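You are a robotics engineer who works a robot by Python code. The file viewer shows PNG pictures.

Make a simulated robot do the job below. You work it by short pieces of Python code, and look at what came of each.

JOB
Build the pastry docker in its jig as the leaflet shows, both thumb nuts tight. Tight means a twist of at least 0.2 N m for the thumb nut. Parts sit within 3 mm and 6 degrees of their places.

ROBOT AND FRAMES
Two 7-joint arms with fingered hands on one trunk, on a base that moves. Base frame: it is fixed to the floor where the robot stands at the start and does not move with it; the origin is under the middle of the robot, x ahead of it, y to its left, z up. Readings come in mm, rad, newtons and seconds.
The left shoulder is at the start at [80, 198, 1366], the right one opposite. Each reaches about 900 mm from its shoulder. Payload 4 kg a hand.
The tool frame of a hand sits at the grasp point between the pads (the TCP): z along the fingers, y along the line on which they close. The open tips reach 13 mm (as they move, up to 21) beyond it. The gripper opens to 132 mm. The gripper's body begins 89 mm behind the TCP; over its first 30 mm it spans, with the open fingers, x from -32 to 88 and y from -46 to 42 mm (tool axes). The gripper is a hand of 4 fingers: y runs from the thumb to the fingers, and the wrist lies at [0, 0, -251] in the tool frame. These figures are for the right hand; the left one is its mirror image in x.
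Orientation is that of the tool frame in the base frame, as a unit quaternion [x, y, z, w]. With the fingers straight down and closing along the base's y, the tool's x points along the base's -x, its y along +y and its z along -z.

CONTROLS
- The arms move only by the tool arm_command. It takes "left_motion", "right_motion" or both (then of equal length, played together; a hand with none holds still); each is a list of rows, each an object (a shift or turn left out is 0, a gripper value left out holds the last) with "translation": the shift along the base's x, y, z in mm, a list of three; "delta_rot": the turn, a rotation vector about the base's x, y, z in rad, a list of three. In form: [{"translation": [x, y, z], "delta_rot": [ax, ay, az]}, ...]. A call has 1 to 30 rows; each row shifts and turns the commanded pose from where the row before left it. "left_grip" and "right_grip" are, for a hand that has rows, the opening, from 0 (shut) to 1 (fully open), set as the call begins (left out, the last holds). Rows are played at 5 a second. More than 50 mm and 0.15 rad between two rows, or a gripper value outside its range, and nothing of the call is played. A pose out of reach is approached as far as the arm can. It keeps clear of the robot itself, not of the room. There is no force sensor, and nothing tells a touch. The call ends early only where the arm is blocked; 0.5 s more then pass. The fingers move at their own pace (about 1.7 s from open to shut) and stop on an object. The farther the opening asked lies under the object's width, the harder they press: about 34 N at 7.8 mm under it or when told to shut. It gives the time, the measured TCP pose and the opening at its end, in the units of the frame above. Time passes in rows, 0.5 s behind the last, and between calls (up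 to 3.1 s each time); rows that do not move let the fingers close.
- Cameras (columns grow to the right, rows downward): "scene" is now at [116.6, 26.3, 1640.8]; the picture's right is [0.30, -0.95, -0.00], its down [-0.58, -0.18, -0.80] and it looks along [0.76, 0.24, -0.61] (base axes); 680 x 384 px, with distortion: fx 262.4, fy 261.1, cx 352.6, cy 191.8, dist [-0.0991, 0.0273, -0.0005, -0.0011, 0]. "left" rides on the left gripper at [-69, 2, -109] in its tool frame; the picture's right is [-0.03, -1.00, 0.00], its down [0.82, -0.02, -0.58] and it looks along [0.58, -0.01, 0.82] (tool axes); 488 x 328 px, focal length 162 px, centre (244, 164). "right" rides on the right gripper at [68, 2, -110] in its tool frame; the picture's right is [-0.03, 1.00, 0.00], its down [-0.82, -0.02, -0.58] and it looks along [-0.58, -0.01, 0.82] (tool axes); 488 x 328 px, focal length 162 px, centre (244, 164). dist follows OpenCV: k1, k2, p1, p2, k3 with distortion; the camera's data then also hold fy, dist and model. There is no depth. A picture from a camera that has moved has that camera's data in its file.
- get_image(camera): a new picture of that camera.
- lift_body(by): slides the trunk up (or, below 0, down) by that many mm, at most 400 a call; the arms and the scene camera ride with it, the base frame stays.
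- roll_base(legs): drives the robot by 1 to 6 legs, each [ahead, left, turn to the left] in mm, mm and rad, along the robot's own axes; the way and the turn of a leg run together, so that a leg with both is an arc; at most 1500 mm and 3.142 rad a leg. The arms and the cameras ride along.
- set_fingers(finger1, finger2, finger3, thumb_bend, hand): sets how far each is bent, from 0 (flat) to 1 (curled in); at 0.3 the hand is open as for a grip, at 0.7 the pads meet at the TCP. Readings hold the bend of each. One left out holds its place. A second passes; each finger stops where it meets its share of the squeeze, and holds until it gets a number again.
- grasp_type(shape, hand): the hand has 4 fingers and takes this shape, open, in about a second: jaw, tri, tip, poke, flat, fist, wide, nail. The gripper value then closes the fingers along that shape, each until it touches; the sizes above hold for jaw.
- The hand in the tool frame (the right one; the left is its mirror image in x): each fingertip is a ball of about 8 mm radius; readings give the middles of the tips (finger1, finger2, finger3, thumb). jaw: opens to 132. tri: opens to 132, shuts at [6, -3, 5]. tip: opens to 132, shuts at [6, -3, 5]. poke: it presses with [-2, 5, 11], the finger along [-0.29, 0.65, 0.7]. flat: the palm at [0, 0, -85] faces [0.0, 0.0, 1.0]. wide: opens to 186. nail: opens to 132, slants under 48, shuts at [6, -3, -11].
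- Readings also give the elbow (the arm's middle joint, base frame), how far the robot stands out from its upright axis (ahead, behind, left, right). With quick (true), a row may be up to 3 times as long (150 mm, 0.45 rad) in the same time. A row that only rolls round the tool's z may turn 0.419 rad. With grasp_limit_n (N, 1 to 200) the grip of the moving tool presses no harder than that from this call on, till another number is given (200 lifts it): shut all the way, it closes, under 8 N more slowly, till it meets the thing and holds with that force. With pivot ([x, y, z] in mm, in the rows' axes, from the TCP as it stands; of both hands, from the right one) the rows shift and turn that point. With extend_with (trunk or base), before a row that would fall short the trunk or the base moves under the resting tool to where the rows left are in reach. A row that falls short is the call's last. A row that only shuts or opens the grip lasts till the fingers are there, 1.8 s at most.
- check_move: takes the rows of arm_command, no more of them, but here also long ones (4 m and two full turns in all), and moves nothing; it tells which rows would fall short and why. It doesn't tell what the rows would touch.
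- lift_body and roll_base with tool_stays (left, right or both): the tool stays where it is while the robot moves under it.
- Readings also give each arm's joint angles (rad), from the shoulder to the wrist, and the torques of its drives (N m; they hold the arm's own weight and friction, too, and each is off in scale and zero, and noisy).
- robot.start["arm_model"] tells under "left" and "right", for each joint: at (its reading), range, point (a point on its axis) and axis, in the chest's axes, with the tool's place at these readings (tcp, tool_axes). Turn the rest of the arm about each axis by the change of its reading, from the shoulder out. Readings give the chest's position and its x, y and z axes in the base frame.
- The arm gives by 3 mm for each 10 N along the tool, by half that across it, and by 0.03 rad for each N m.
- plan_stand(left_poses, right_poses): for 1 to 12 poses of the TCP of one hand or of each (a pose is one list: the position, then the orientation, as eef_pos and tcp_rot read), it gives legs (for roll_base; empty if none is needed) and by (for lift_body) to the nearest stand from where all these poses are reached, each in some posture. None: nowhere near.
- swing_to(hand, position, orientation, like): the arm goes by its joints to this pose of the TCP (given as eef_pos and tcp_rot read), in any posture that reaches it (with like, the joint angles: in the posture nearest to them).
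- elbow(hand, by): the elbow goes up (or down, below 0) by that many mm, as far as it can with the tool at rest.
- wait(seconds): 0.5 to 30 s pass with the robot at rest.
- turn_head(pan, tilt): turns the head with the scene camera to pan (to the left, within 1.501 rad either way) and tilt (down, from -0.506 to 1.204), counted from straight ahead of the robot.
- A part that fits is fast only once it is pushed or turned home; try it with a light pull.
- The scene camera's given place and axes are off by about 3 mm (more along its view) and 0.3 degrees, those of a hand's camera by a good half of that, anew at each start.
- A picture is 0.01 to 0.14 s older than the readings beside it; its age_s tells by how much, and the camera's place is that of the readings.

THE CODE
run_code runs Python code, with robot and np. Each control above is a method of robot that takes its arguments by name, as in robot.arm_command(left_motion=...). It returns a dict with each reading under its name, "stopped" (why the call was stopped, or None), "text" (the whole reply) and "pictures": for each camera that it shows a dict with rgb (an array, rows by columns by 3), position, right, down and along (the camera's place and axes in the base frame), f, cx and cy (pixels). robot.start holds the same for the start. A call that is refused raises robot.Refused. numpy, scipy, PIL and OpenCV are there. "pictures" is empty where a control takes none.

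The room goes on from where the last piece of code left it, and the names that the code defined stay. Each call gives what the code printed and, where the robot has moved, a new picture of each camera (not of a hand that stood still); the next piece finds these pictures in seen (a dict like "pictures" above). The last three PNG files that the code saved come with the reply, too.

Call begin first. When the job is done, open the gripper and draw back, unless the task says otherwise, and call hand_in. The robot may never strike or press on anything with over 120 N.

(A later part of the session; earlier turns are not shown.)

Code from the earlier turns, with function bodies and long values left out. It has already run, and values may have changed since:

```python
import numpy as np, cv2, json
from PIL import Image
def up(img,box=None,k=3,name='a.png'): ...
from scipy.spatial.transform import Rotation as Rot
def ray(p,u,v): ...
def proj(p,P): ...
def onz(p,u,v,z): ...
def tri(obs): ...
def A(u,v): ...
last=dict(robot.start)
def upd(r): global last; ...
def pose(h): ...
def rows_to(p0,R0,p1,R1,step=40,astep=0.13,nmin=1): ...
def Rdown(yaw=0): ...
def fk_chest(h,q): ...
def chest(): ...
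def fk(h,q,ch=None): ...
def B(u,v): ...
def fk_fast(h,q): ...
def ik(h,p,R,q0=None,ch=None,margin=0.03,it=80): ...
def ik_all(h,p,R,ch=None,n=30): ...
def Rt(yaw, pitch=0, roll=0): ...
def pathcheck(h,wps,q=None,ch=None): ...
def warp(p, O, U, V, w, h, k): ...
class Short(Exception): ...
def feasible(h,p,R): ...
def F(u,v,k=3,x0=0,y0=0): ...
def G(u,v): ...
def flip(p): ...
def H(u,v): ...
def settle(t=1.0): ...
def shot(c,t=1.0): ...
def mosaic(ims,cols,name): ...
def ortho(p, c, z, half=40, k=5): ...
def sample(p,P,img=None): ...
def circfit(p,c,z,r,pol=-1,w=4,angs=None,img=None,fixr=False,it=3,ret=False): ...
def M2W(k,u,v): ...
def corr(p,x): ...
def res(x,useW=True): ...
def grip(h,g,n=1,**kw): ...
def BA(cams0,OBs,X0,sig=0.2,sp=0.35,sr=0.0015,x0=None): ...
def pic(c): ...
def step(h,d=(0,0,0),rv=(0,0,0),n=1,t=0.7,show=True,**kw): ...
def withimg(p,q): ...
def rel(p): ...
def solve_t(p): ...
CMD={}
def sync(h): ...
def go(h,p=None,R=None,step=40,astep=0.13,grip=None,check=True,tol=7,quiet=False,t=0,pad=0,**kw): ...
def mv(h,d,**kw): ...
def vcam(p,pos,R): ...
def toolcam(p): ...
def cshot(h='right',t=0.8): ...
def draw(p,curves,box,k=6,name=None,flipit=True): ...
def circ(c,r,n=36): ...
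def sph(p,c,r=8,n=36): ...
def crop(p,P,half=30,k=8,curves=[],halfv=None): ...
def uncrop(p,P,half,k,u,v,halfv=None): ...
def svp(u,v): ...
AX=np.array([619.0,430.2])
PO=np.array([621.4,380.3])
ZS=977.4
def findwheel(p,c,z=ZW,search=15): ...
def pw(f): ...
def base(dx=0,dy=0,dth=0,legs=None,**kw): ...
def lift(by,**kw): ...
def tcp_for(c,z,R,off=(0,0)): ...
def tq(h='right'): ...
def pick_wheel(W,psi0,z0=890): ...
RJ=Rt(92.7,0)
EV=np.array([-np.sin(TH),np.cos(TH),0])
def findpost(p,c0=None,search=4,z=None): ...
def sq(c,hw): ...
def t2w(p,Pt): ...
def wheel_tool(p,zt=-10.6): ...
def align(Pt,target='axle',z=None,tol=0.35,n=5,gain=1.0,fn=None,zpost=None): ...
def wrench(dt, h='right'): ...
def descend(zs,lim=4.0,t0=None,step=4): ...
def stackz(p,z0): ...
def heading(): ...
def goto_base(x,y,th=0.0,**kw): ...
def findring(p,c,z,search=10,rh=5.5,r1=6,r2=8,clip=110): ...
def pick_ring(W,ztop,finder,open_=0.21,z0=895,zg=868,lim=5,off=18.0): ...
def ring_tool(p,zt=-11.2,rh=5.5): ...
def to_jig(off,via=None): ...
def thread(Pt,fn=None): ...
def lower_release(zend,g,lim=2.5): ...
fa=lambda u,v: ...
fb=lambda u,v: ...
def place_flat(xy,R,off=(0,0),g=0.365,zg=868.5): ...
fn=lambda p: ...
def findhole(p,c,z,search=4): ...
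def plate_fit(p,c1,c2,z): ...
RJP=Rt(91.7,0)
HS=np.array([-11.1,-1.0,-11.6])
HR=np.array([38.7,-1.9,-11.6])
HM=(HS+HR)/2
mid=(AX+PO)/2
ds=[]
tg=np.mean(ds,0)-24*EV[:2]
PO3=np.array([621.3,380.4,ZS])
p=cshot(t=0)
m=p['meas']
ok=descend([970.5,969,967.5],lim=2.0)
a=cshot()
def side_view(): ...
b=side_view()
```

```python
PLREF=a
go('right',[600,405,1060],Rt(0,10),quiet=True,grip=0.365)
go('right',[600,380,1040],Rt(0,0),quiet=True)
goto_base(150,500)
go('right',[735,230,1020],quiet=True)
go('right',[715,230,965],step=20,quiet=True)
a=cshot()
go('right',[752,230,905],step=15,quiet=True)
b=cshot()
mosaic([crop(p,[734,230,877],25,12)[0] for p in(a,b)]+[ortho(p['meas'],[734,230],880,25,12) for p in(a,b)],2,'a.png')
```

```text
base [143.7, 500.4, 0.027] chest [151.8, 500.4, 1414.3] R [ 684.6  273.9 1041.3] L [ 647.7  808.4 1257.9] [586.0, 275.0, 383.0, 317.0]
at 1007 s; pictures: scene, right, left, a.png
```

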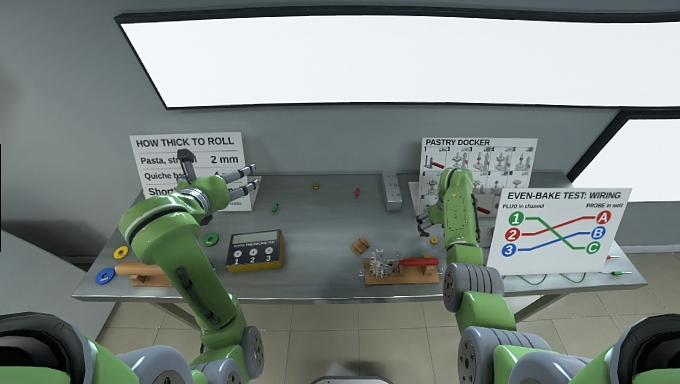

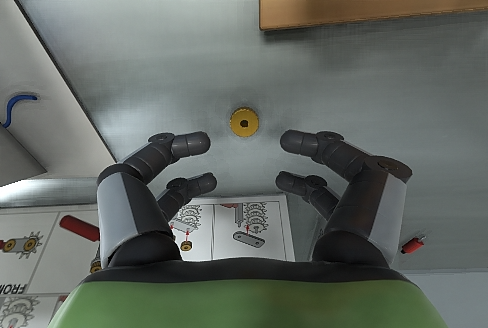

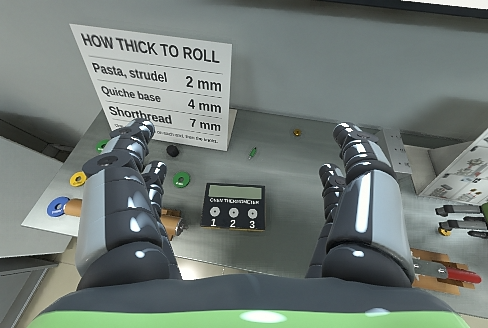

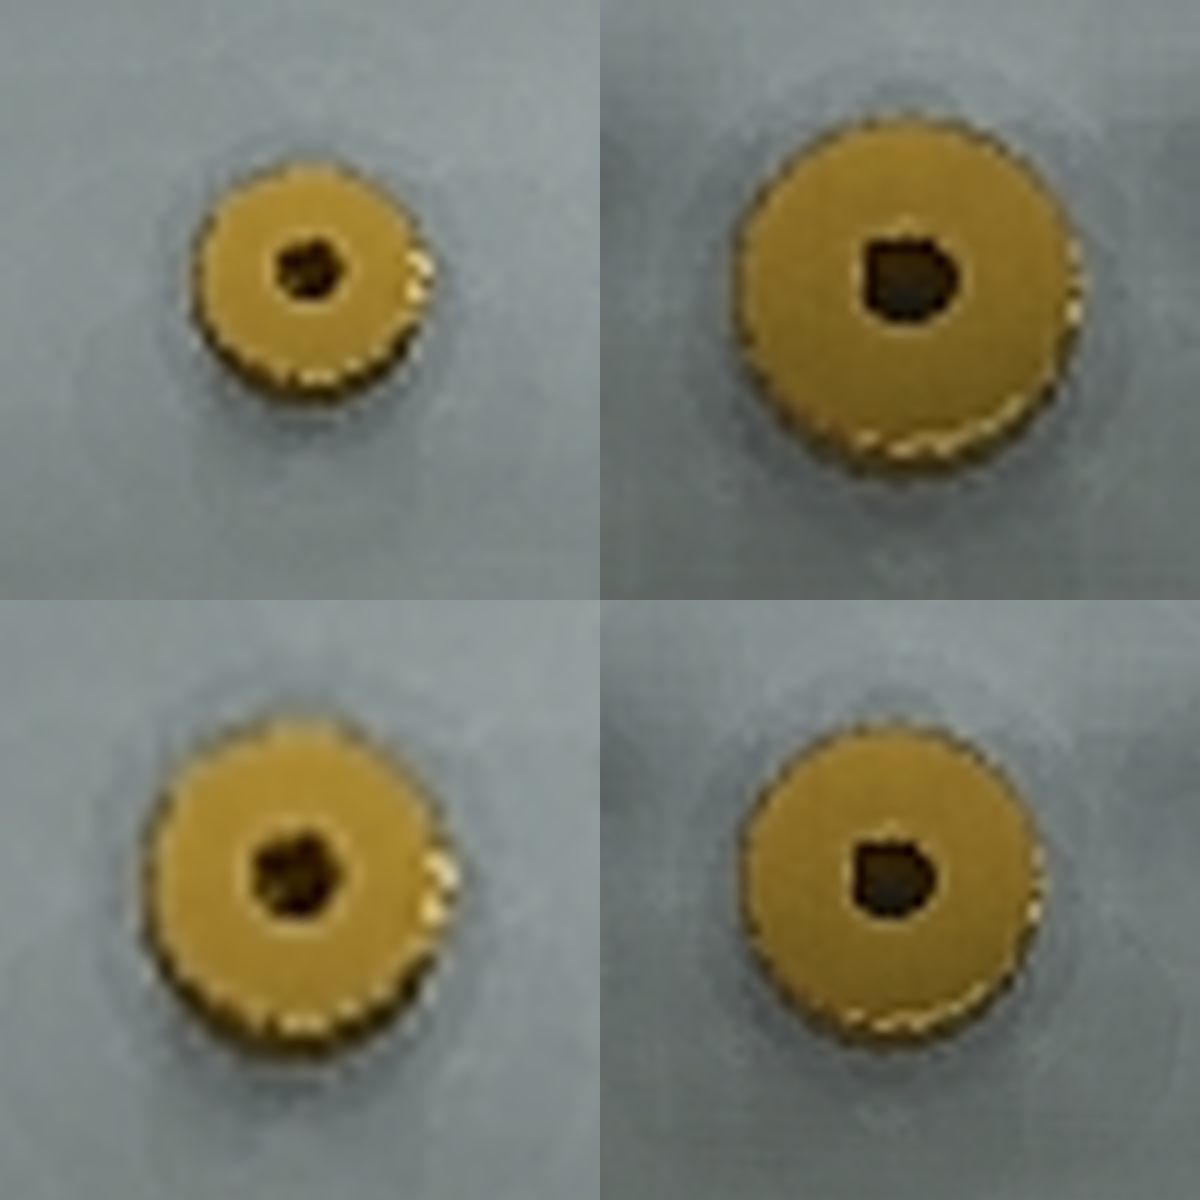

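```python
def findnut(p,c,z,search=8):
    q=dict(p);q['rgb']=np.repeat(p['rgb'][:,:,:1],3,2)
    f=findring(q,c,z,search=search,rh=3.5,r1=4.5,r2=10,clip=255);return f
ZN=879.3
fa,fb=[findnut(p['meas'],[735,230],ZN) for p in(a,b)];pw(fa);pw(fb)
print(tri([(p['meas'],*proj(p['meas'],np.r_[f_['c'],ZN])[0]) for p,f_ in((a,fa),(b,fb))]))
PP=pick_ring(fb['c'],ZN,findnut,open_=0.28)
def nut_tool(p,zt=-11.0): 
    f=findnut(toolcam(p),[18,0],zt,search=4);return np.r_[f['c'],zt],f['rh'],f['e']
print([nut_tool(p) for p in PP])
```

```text
{'c': [736.34, 230.44], 'c0': [736.25, 230.25], 'rh': 3.61, 'e': 0.1, 'sc': 113.47}
{'c': [736.02, 230.68], 'c0': [736.0, 230.75], 'rh': 3.44, 'e': 0.13, 'sc': 91.65}
(array([734.3, 230.6, 883.6]), [0.1, 0.1])
{'c': [735.01, 228.8], 'c0': [735.02, 228.93], 'rh': 3.46, 'e': 0.13, 'sc': 77.57}
{'c': [735.23, 229.05], 'c0': [735.26, 229.3], 'rh': 3.51, 'e': 0.09, 'sc': 58.27}
[-0.1  0.   0. ]
{'c': [735.01, 228.42], 'c0': [735.16, 228.47], 'rh': 3.38, 'e': 0.09, 'sc': 39.36}
right cmd [753.1 228.6 868. ] err [1.5 0.9 0.4] rot [0.0, 0.0, 0.0] w 36.0 tipz [-10.8, -9.7, -10.5, -10.2]
[0.1 0.1 0.4]
w 20.3 [[18.3, 17.8, -10.2], [-18.1, 16.0, -10.8], [-18.1, -15.7, -9.7], [19.2, -20.1, -9.9]] [0.7, 0.71, 0.71, 0.54]
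10.6 [[17.7, 17.7, -11.0], [-18.5, 6.1, -12.1], [-18.2, -6.5, -12.1], [18.2, -18.3, -10.5]] [-0.1  0.1 -0.2]
right cmd [753.1 228.6 892. ] err [0.7 0.6 0.5] rot [0.0, 0.0, 0.0] w 8.9 tipz [-10.3, -11.1, -11.0, -9.5]
[[18.3, 17.5, -10.3], [-18.5, 5.6, -11.1], [-18.1, -6.3, -11.0], [18.8, -17.5, -9.5]]
[(array([ 17.5,  -0.3, -11. ]), np.float64(3.4888807048174266), np.float64(0.09992794090883805)), (array([ 17.2,  -0.6, -11. ]), np.float64(3.402266056283907), np.float64(0.12659461438250397)), (array([ 17.7,  -0.1, -11. ]), np.float64(3.6378973423677055), np.float64(0.08523902301548661))]
at 1016 s; pictures: scene, right, a.png
```

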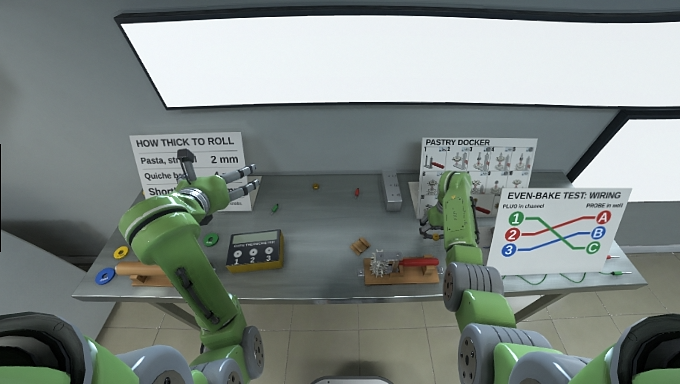

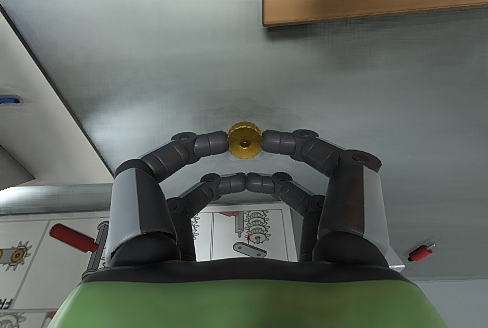

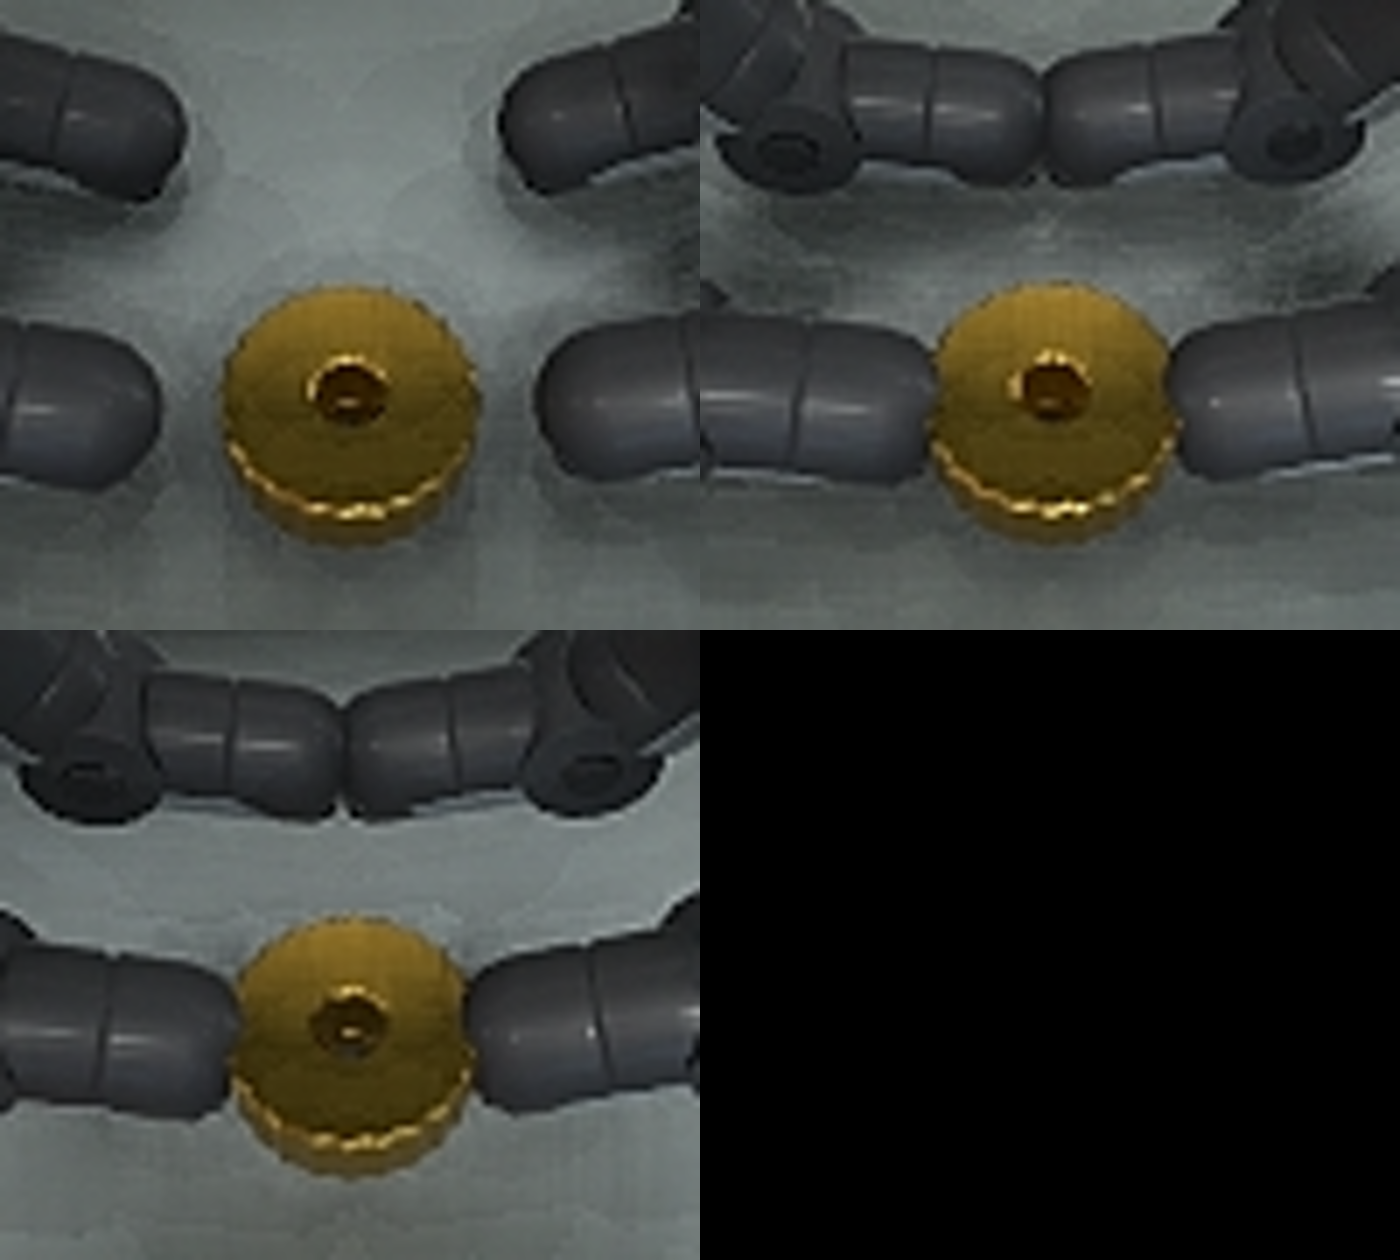

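```python
NT=nut_tool(PP[2])[0]
go('right',[745,235,1025],step=25,quiet=True)
go('right',[700,300,1025],Rt(45,0),quiet=True)
to_jig(NT)
go('right',tcp_for(AX+[0,12],1020,RJ,NT[:2]),RJ,quiet=True)
a=cshot()
go('right',tcp_for(AX,997,RJ,NT[:2]),RJ,step=8,quiet=True)
b=cshot()
ZP=981.4
mosaic([ortho(p['meas'],(620.5,400),ZP,45,8) for p in (PLREF,a,b)],2,'a.png')
print(nut_tool(b))
```

```text
base [118.9, 692.2, 0.026] chest [122.9, 692.2, 1412.5] R [ 621.   453.6 1021.7] L [ 619.5 1000.  1258.8] [565.0, 275.0, 382.0, 345.0]
(array([ 17.7,  -0.3, -11. ]), np.float64(3.4965917689417667), np.float64(0.10240610263880581))
at 1029 s; pictures: scene, right, left, a.png
```

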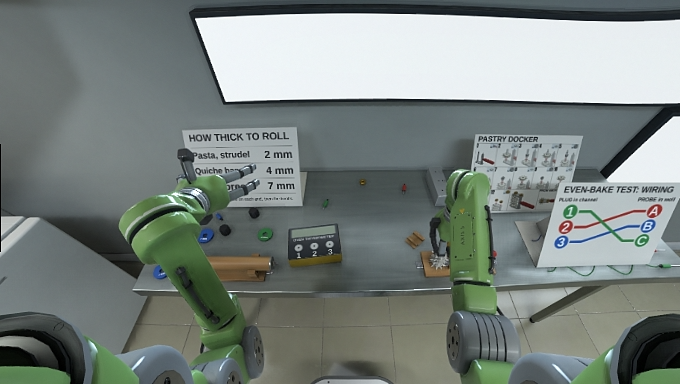

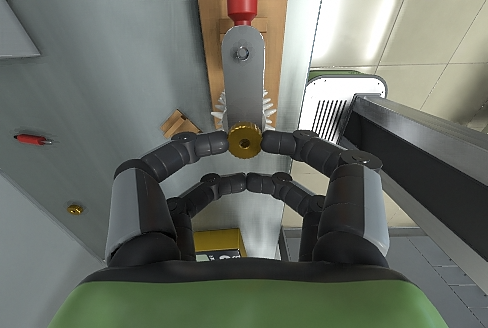

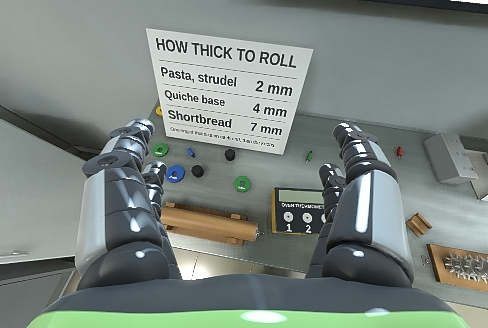

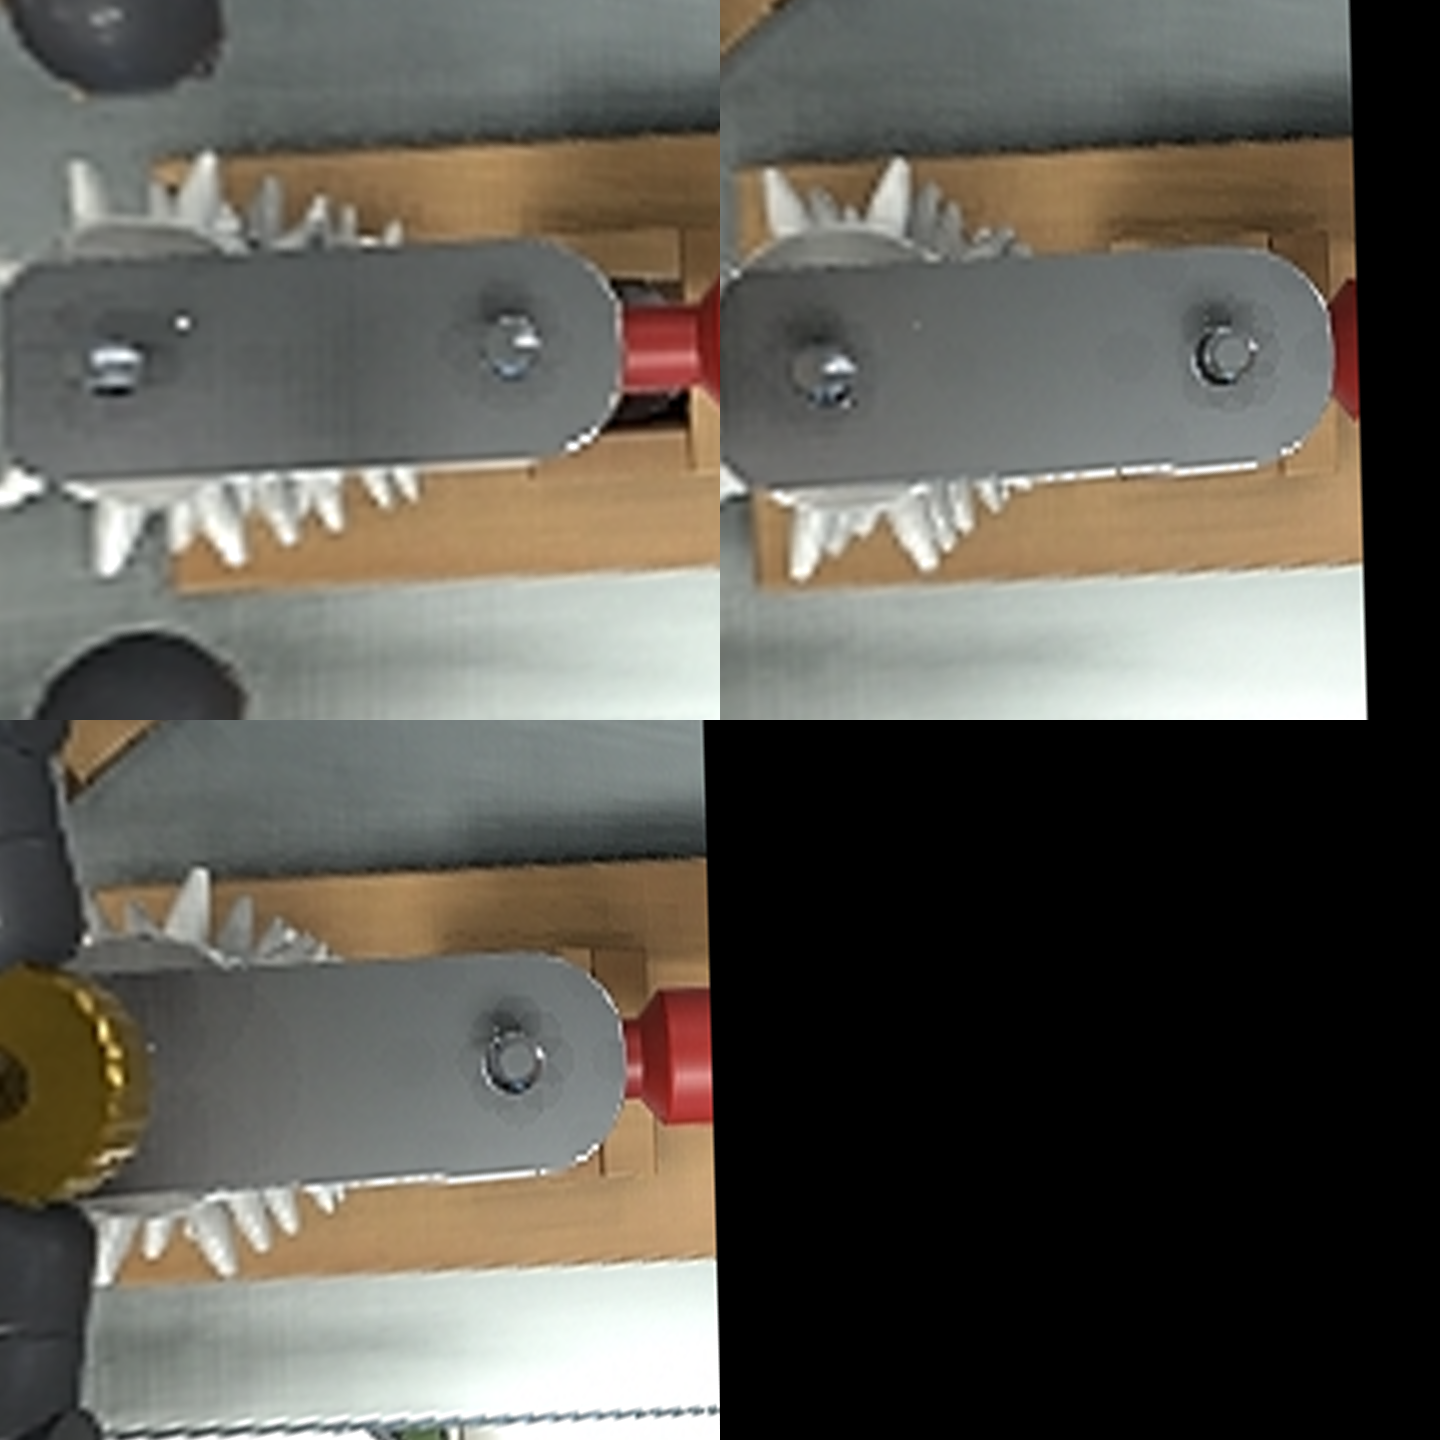

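```python
def findend(p,c0=None):
    g=p['rgb'].astype(float);g=np.clip(g[...,0]-g[...,2],0,45)
    c,r,e=circfit(p,PO if c0 is None else c0,ZP,14,pol=1,w=3.5,angs=np.arange(-182,8,4),img=g)
    return c,r,e
def ringscore(p,c0,z,r,search=1.5):
    a=np.radians(np.arange(0,360,10));D=np.stack([np.cos(a),np.sin(a),0*a],1);best=None
    s=np.arange(-search,search+.01,0.1);C=np.array([[c0[0]+i,c0[1]+j,z] for i in s for j in s])
    f=lambda rr:np.minimum(sample(p,C[:,None,:]+rr*D[None]),140).mean(1)
    sc=f(r-0.9)-f(r);return C[sc.argmax()],round(sc.max(),1)
for p in(a,b):
    m=p['meas'];c,r,e=findend(m);s1=ringscore(m,c,991.4,2.6);print(c,round(r,2),round(e,2),'stud',s1[0]-c,s1[1])
m=a['meas'];c=findend(m)[0]
ims=[crop(m,c+[0,0,5],10,25,[circ(c+[0,0,10],2.3,16),(circ(c,3.35,16),(0,255,0))])[0],crop(m,c+EV*50+[0,0,5],10,25,[circ(c+EV*50+[0,0,10],2.3,16),(circ(c+EV*50,3.35,16),(0,255,0))])[0]]
m=b['meas'];c=findend(m)[0]
ims.append(crop(m,c+[0,0,5],10,25,[circ(c+[0,0,10],2.3,16),(circ(c,3.35,16),(0,255,0))])[0])
mosaic(ims,3,'a.png')
```

```text
[620.9 382.2 981.4] 14.21 0.18 stud [-0.3  0.8 10. ] 46.1
[622.6 380.7 981.4] 14.28 0.19 stud [-0.2 -0.1 10. ] 37.1
at 1029 s; pictures: a.png
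```

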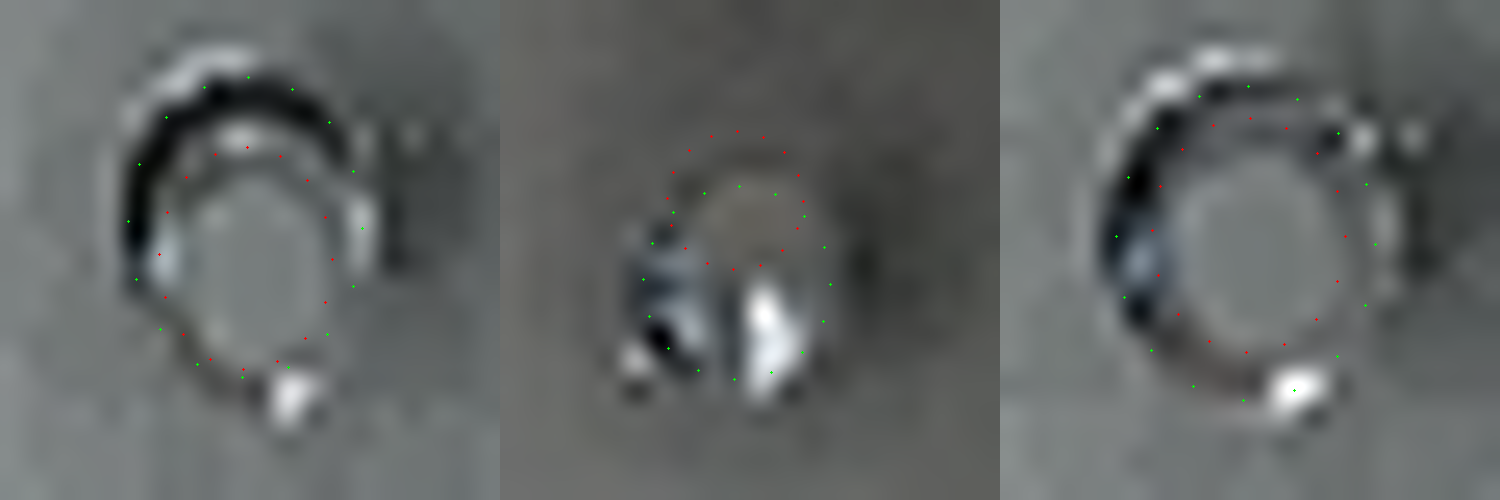

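```python
def studs(p):
    c,r,e=findend(p['meas']);assert abs(r-14.2)<0.7 and e<0.4,(r,e)
    return c+[0.3,-0.45,10],c+EV*50+[0.4,-0.6,10]
def nalign(Pt,which=1,tol=0.3,n=6,gain=0.8):
    for i in range(n):
        p=cshot();d=(studs(p)[which]-t2w(p,Pt))[:2]
        print('cmd',CMD['right'][0],'nut top z',t2w(p,Pt)[2].round(1),'delta',np.round(d,2).tolist())
        assert np.linalg.norm(d)<5
        if np.linalg.norm(d)<tol or i==n-1:break
        mv('right',np.r_[gain*d,0],quiet=True)
    return p,d
NT=np.array([17.7,-0.25,-11.0])
go('right',np.r_[CMD['right'][0][:2],993],quiet=True)
p,d=nalign(NT)
T0=tq();print(T0)
ok=descend([991,990,989,988,987,986,985,984],lim=1.8,t0=T0)
p=cshot(t=0);print((studs(p)[1]-t2w(p,NT)),nut_tool(p))
draw(p,[],(205,100,285,175),10,'a.png');0
```

```text
cmd [618.  447.9 993. ] nut top z 1004.5 delta [0.22, -1.62]
cmd [618.2 446.6 993. ] nut top z 1005.4 delta [-0.06, 0.28]
[ 0.1 11.7 11.1  6.9 -0.1 -0.1  0. ]
z 991 meas [618.6 447.  991.1] F [ 0.2 -0.   0. ] dtq [0.02, 0.22, -0.01, -0.19, 0.0, 0.04, -0.01] tipz [-10.6, -11.1, -11.0, -9.8]
z 990 meas [617.8 447.6 990.4] F [ 0.1 -0.  -0. ] dtq [-0.02, 0.16, -0.05, -0.02, -0.01, 0.02, -0.01] tipz [-10.6, -11.1, -11.0, -9.8]
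z 989 meas [619.9 447.7 988.9] F [ 0.1  0.  -0. ] dtq [-0.01, 0.12, 0.01, -0.08, -0.01, 0.02, 0.0] tipz [-10.6, -11.1, -11.0, -9.8]
z 988 meas [617.4 447.6 988.6] F [0.2 0.1 0.3] dtq [-0.01, 0.01, -0.16, -0.24, -0.03, 0.02, -0.01] tipz [-10.6, -11.1, -11.0, -9.8]
z 987 meas [617.4 447.8 986.6] F [0.5 0.1 0.4] dtq [0.13, -0.22, -0.3, -0.26, -0.04, 0.04, -0.01] tipz [-10.6, -11.1, -11.0, -10.8]
z 986 meas [618.1 448.4 985.2] F [0.2 0.2 0. ] dtq [0.12, 0.06, -0.06, -0.11, -0.06, -0.01, -0.01] tipz [-10.6, -11.1, -11.0, -10.8]
z 985 meas [617.3 448.3 986.2] F [ 0.   0.  -0.1] dtq [0.01, 0.29, -0.07, 0.01, -0.01, 0.01, -0.01] tipz [-10.6, -11.1, -11.0, -10.8]
z 984 meas [618.6 447.9 983.5] F [ 0.1  0.  -0. ] dtq [0.0, 0.06, -0.07, -0.03, -0.01, 0.02, 0.0] tipz [-10.6, -11.1, -11.0, -10.8]
[ 0.2 -0.6 -4.2] (array([ 17.6,  -0.2, -11. ]), np.float64(3.4017274103907837), np.float64(0.0886136642825246))
at 1042 s; pictures: scene, right, a.png
```

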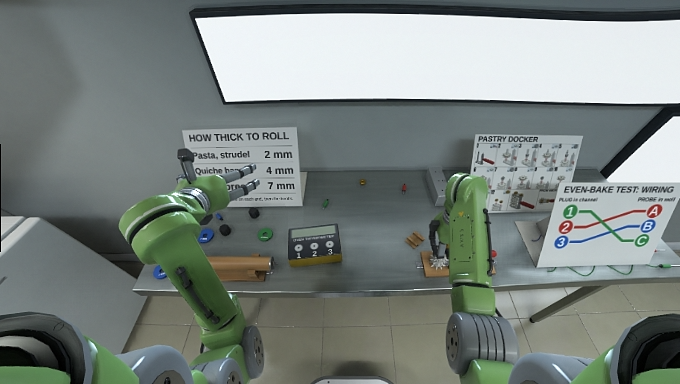

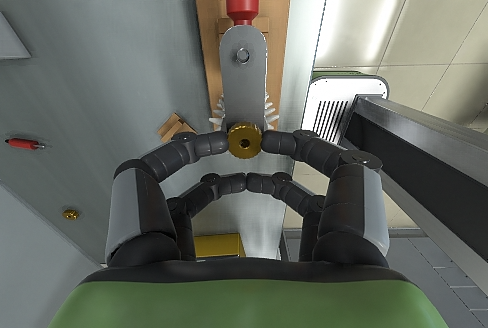

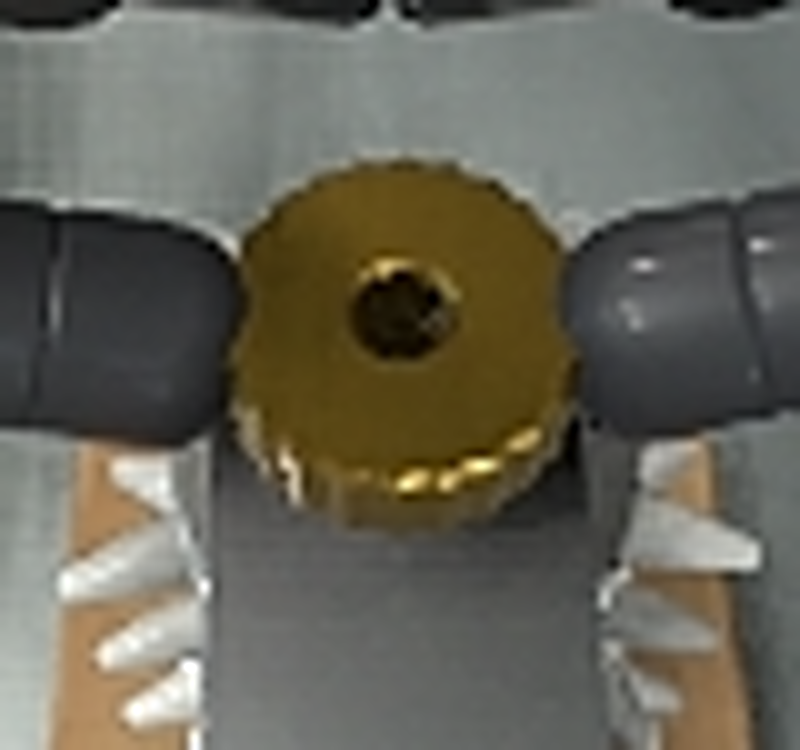

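```python
ok=descend([983,982,981,980,979,978],lim=1.8,t0=T0)
p=cshot(t=0);print((studs(p)[1]-t2w(p,NT)),nut_tool(p),t2w(p,NT))
draw(p,[],(205,100,285,175),10,'a.png');0
```

```text
z 983 meas [618.2 447.8 982.8] F [ 0.4  0.4 -0.2] dtq [0.18, 0.27, -0.15, 0.02, -0.12, -0.02, -0.01] tipz [-10.6, -11.1, -11.0, -10.8]
z 982 meas [618.3 447.6 982.3] F [0.7 1.7 1. ] dtq [0.46, -0.44, -0.56, -0.49, -0.48, -0.22, 0.0] tipz [-10.6, -11.1, -11.0, -10.8]
z 981 meas [617.7 448.3 982.3] F [0.1 0.3 2.8] dtq [0.16, -1.24, -1.28, -0.84, -0.07, -0.05, -0.01] tipz [-10.8, -11.1, -11.0, -10.8]
contact
[ 0.  -0.8 -3.3] (array([ 16.9,  -0. , -11. ]), np.float64(3.400080476488197), np.float64(0.10413183871573062)) [619.5 430.7 994.7]
at 1046 s; pictures: scene, a.png
```

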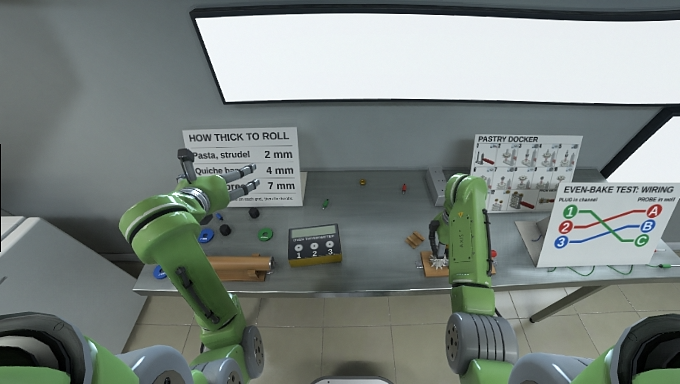

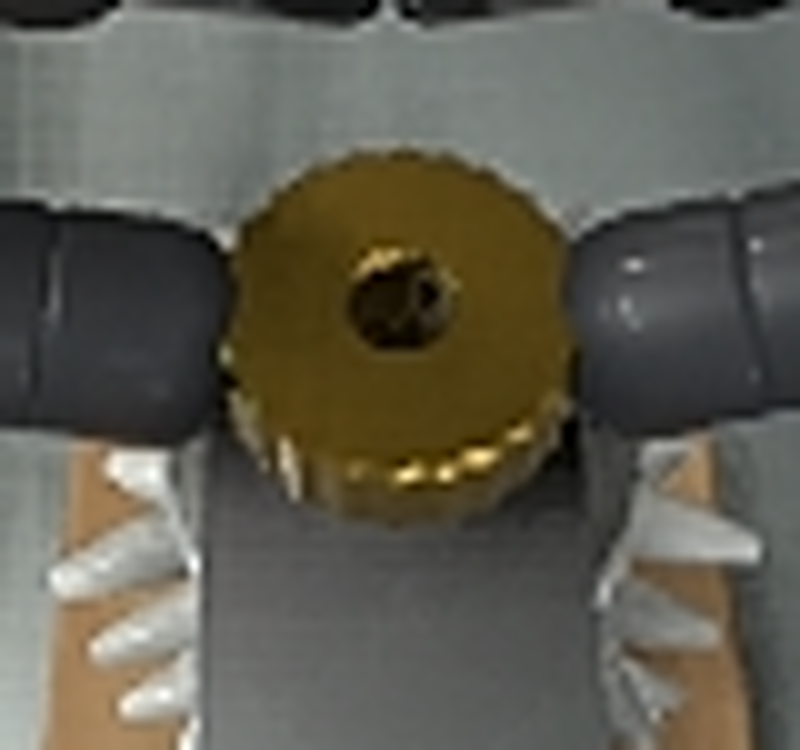

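```python
def yaw_of(R):
    x=R.apply([1,0,0]);return np.degrees(np.arctan2(-x[1],-x[0]))
def turn(dpsi,off,dz=0.0,astep=0.12,t=0.5,h='right',**kw):
    p0,R0=CMD[h];pv=p0+R0.apply([off[0],off[1],0]);n=int(max(1,np.ceil(abs(np.radians(dpsi))/astep)))
    rows=[];pp=p0
    for k in range(1,n+1):
        Rk=Rot.from_euler('z',dpsi*k/n,degrees=True)*R0;pk=pv-Rk.apply([off[0],off[1],0])+[0,0,dz*k/n]
        rows.append({'translation':(pk-pp).tolist(),'delta_rot':[0,0,float(np.radians(dpsi)/n)]});pp=pk
    for i in range(0,n,30):
        r=upd(robot.arm_command(**{h+'_motion':rows[i:i+30]},**kw))
        if r['stopped'] or 'out of reach' in r['text']: print(r['text']);sync(h);raise Short('turn')
    CMD[h]=[pp,Rk]
    if t:settle(t)
def report(t0):
    p,R=pose('right')
    print('yaw cmd %.1f meas %.1f'%(yaw_of(CMD['right'][1]),yaw_of(R)),'err',p-CMD['right'][0],'F',wrench(tq()-t0),'j7 %.2f'%(tq()[6]),'q7 %.2f'%last['right_joint angles'][6],'tips',last['right_fingertips'][0],last['right_fingertips'][3])
OFF=np.array([17.4,-0.1]);ims=[]
for k in range(4):
    turn(-15,OFF);report(T0);p=cshot(t=0);print(nut_tool(p)[0]);ims.append(draw(p,[],(195,85,295,185),6))
mosaic(ims,2,'a.png')
```

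```text
yaw cmd 77.7 meas 78.1 err [-0.1  1.7  1.8] F [0.2 0.4 2.2] j7 0.00 q7 -0.79 tips [18.3, 17.4, -10.8] [19.1, -18.4, -10.8]
[ 17.1  -0.3 -11. ]
yaw cmd 62.7 meas 62.8 err [1.2 1.2 2.3] F [1.1 0.1 3.2] j7 -0.01 q7 -0.54 tips [18.3, 17.4, -10.8] [19.1, -18.4, -10.8]
[ 16.9  -0.1 -11. ]
yaw cmd 47.7 meas 47.5 err [-0.6  1.   1.5] F [ 0.6 -1.   4.2] j7 0.00 q7 -0.30 tips [18.3, 17.4, -10.8] [18.4, -18.3, -10.3]
[ 16.4  -0.5 -11. ]
yaw cmd 32.7 meas 32.8 err [0.6 0.7 2. ] F [ 0.5 -0.3  2.8] j7 0.00 q7 -0.07 tips [18.5, 16.2, -10.2] [18.4, -18.3, -10.3]
[ 16.6  -0.7 -11. ]
at 1052 s; pictures: scene, right, a.png
```

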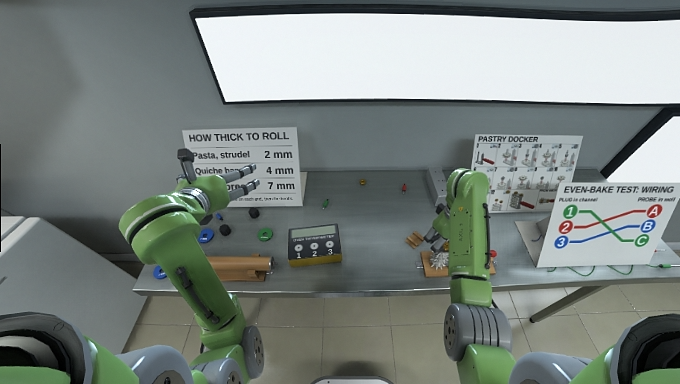

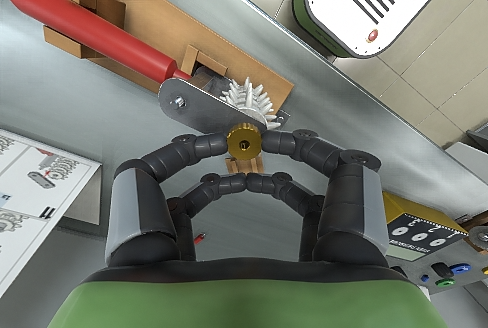

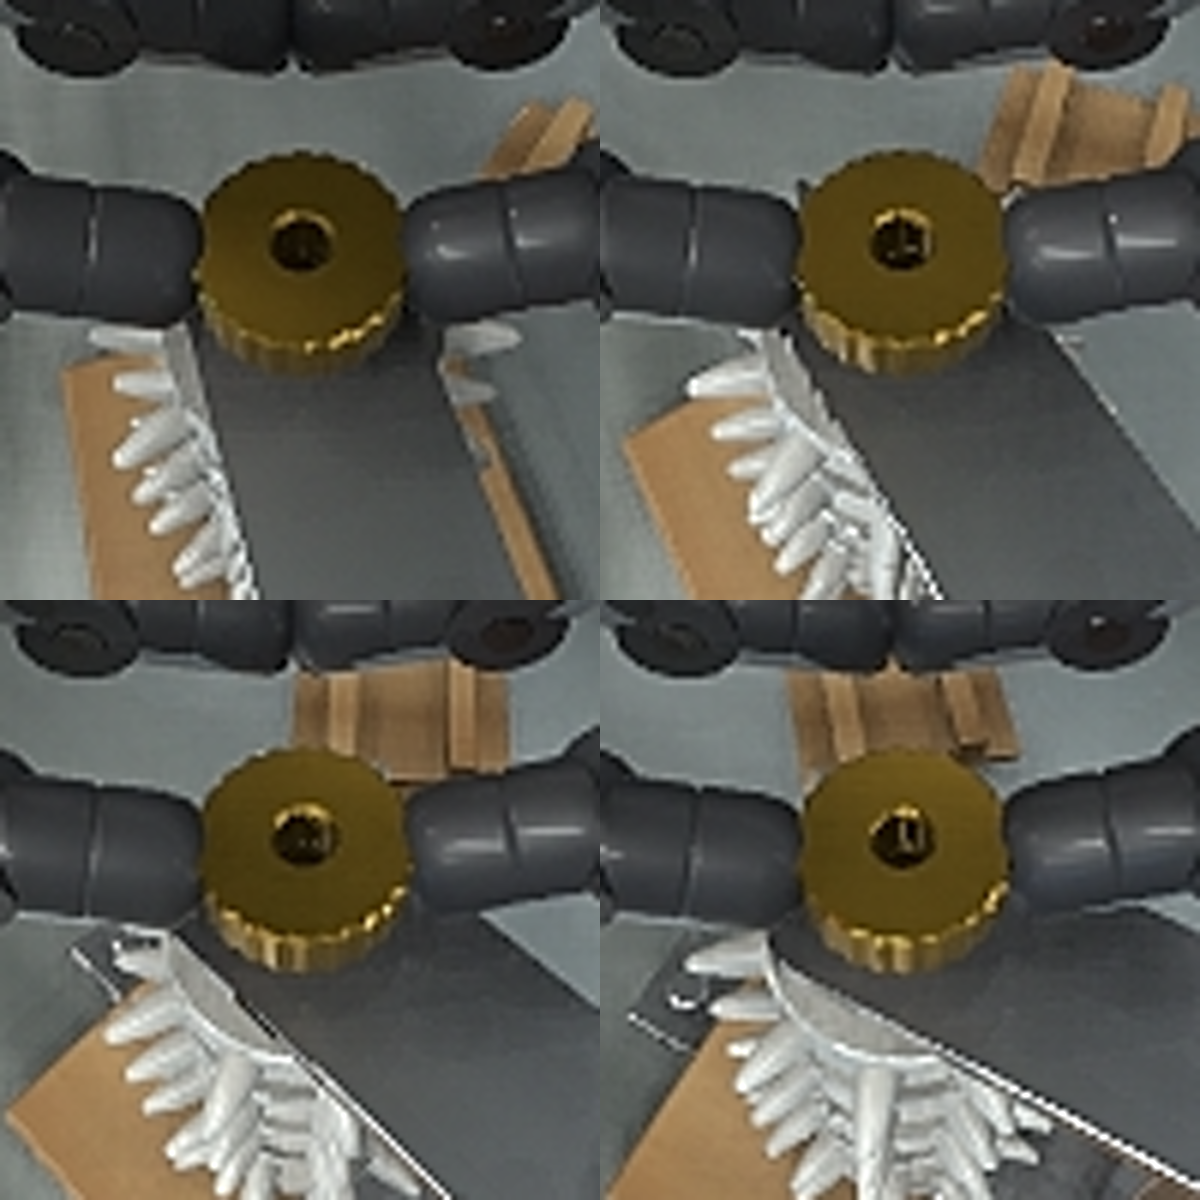

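```python
def nut_world(p,ztop,c0):
    f=findnut(p,c0,ztop,search=4);return f
def nut_size(p,c,z):
    g=p['rgb'].astype(float);g=np.clip(g[...,0]-g[...,2],0,40)
    return circfit(p,c,z,12.9,pol=-1,w=2,img=g)
def stroke(off,zgrip,ztop,y0=152.7,dpsi=-120,press=1.0,lim=5,seg=4,open_=0.28,tmax=0.12):
    grip_q(open_)
    pv=CMD['right'][0]+CMD['right'][1].apply([off[0],off[1],0])
    go('right',np.r_[CMD['right'][0][:2],zgrip],quiet=True)
    turn(y0-(yaw_of(CMD['right'][1])%360 if y0>0 and yaw_of(CMD['right'][1])<-100 else yaw_of(CMD['right'][1])),off,t=0)
    for i in range(3):
        p=cshot();f=findnut(p,pv,ztop,search=4)
        pv=CMD['right'][0]+CMD['right'][1].apply([off[0],off[1],0]);d=f['c']-pv[:2]
        if np.linalg.norm(d)<0.6 or i==2:break
        assert np.linalg.norm(d)<4
        mv('right',np.r_[0.8*d,0],quiet=True)
    fm=findnut(p['meas'],f['c'],ztop,search=4)
    print('centre err',d,'nut at',fm['c'],'hole r %.2f'%fm['rh'],'tcp',pose('right')[0])
    t0=tq()
    grip_q(0.0,grasp_limit_n=lim);settle(1.0)
    mv('right',[0,0,-press],quiet=True,t=0.4);report(t0)
    ims=[draw(cshot(t=0),[],(205,105,285,175),6)]
    hit=False
    for k in range(seg):
        turn(dpsi/seg,off);report(t0)
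        if abs(tq()[6]-t0[6])>tmax: hit=True;break
    ims.append(draw(cshot(t=0),[],(205,105,285,175),6))
    return hit,ims
def grip_q(g,**kw): upd(robot.arm_command(right_motion=[{}],right_grip=g,**kw))
OFF=np.array([17.8,-0.2]);IM=[]
for k in range(2):
    hit,ims=stroke(OFF,982.5,994.2);IM+=ims
    if hit:break
mosaic(IM,2,'a.png')
```

```text
centre err [0.5 0.2] nut at [618.5 430.2] hole r 3.32 tcp [600.8 438.9 982.7]
Traceback (most recent call last):
  File "code98", line 22, in stroke
    mv('right',[0,0,-press],quiet=True,t=0.4);report(t0)
    ~~^^^^^^^^^^^^^^^^^^^^^^^^^^^^^^^^^^^^^^^
  File "code30", line 30, in mv
    def mv(h,d,**kw): return go(h,CMD[h][0]+np.array(d,float),**kw)
                             ~~^^^^^^^^^^^^^^^^^^^^^^^^^^^^^^^^^^^^
  File "code30", line 23, in go
    if t:settle(t)
         ~~~~~~^^^
  File "code19", line 2, in settle
    def settle(t=1.0): return upd(robot.wait(seconds=t))
                                  ~~~~~~~~~~^^^^^^^^^^^
Refused: 0.4 is not a number from 0.5 to 30
at 1064 s; pictures: scene, right
```

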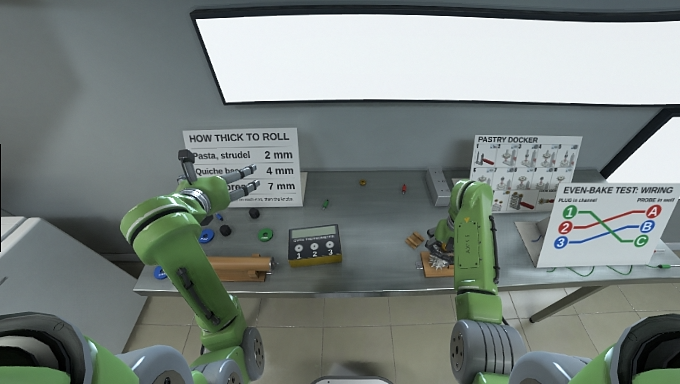

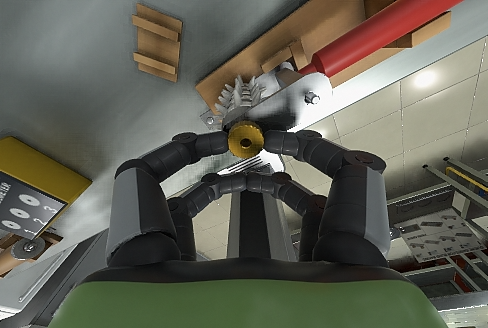

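```python
def settle(t=1.0): return upd(robot.wait(seconds=max(0.5,t)))
IM=[]
for k in range(2):
    hit,ims=stroke(OFF,982.5,994.2);IM+=ims
    if hit:break
mosaic(IM,2,'a.png')
```

```text
centre err [0.1 0.5] nut at [617.5 430.8] hole r 3.41 tcp [602.9 438.1 982.1]
yaw cmd 152.7 meas 152.9 err [-0.6  1.3 -1. ] F [ 1.2  2.3 -0.3] j7 0.04 q7 -2.04 tips [17.7, 18.9, -10.6] [18.1, -17.3, -10.7]
yaw cmd 122.7 meas 123.1 err [0.7 1.3 1.1] F [ 1.1  0.9 -0. ] j7 -0.01 q7 -1.54 tips [17.7, 18.9, -10.6] [18.1, -17.3, -10.7]
yaw cmd 92.7 meas 92.8 err [0.3 1.2 1.1] F [ 0.7  0.5 -0.4] j7 -0.02 q7 -1.03 tips [17.7, 18.9, -10.6] [18.1, -17.3, -10.7]
yaw cmd 62.7 meas 63.1 err [0.8 1.  0.6] F [ 0.2 -0.4  1.7] j7 -0.01 q7 -0.55 tips [17.7, 18.9, -10.6] [17.9, -16.8, -10.7]
yaw cmd 32.7 meas 32.8 err [ 0.8 -0.   0. ] F [ 0.1 -1.4  2. ] j7 0.00 q7 -0.08 tips [17.8, 19.3, -9.9] [17.9, -16.8, -10.7]
centre err [-0.1 -0.2] nut at [618.7 431.5] hole r 3.45 tcp [601.  437.8 982.9]
yaw cmd 152.7 meas 152.7 err [0.4 2.1 1. ] F [0.1 0.3 1.9] j7 -0.03 q7 -2.04 tips [17.1, 18.2, -10.9] [17.9, -17.3, -11.5]
yaw cmd 122.7 meas 122.9 err [-0.3  1.1  0.7] F [0.8 0.1 1.3] j7 -0.02 q7 -1.53 tips [17.9, 17.3, -11.5] [17.9, -17.3, -11.5]
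yaw cmd 92.7 meas 93.1 err [-0.7  1.2 -0.4] F [1.4 0.3 2. ] j7 -0.02 q7 -1.03 tips [18.0, 18.5, -9.7] [17.9, -17.3, -11.5]
yaw cmd 62.7 meas 62.9 err [2.4 1.6 0.3] F [ 0.1 -0.2  1.6] j7 0.01 q7 -0.55 tips [18.0, 18.5, -9.7] [17.9, -17.3, -11.5]
yaw cmd 32.7 meas 33.1 err [-0.7  0.8  1.5] F [-0.4 -1.7  0.4] j7 0.03 q7 -0.07 tips [18.3, 18.1, -10.8] [17.9, -17.3, -11.5]
at 1099 s; pictures: scene, right, a.png
```

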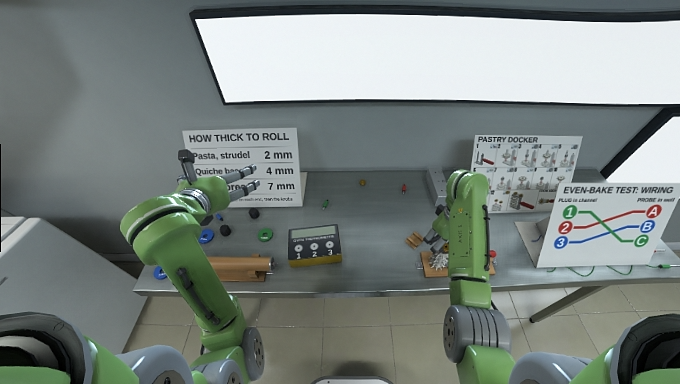

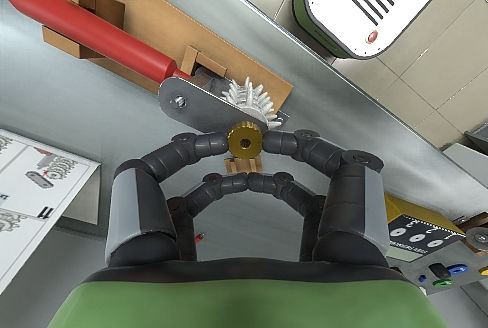

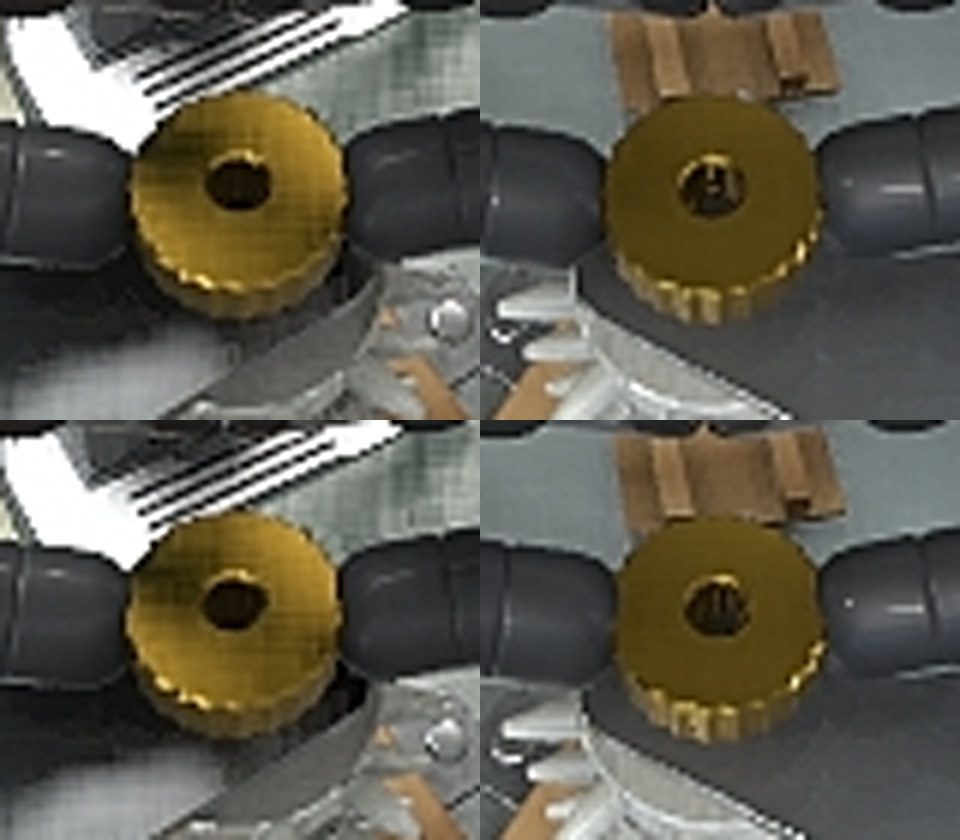

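```python
t0=tq();a=cshot(t=0)
for k in range(3):
    mv('right',[0,0,1.2],quiet=True,t=0.6);report(t0)
    if wrench(tq()-t0)[2]<-2.5:break
b=cshot(t=0)
go('right',np.r_[CMD['right'][0][:2],981.5],quiet=True,t=0.6);report(t0)
print(nut_tool(a),nut_tool(b))
mosaic([draw(p,[],(205,105,285,175),8) for p in(a,b)],2,'a.png')
```

```text
yaw cmd 32.7 meas 33.1 err [-0.7  2.5  0.9] F [-0.7 -0.6 -1.1] j7 0.04 q7 -0.08 tips [18.3, 18.1, -10.8] [18.7, -17.5, -10.9]
yaw cmd 32.7 meas 33.1 err [0.1 2.1 0.3] F [-0.4  0.6 -2.5] j7 0.02 q7 -0.08 tips [18.0, 18.3, -9.8] [17.3, -17.6, -11.2]
yaw cmd 32.7 meas 33.1 err [0.3 2.5 0.7] F [ 0.1 -0.2  1.3] j7 0.03 q7 -0.07 tips [18.1, 18.0, -11.1] [17.2, -17.8, -11.7]
(array([ 17.7,   0.1, -11. ]), np.float64(3.533881529791989), np.float64(0.09894879964499048)) (array([ 18.4,   0.1, -11. ]), np.float64(3.453583241207102), np.float64(0.09629001336653897))
at 1103 s; pictures: scene, a.png
```

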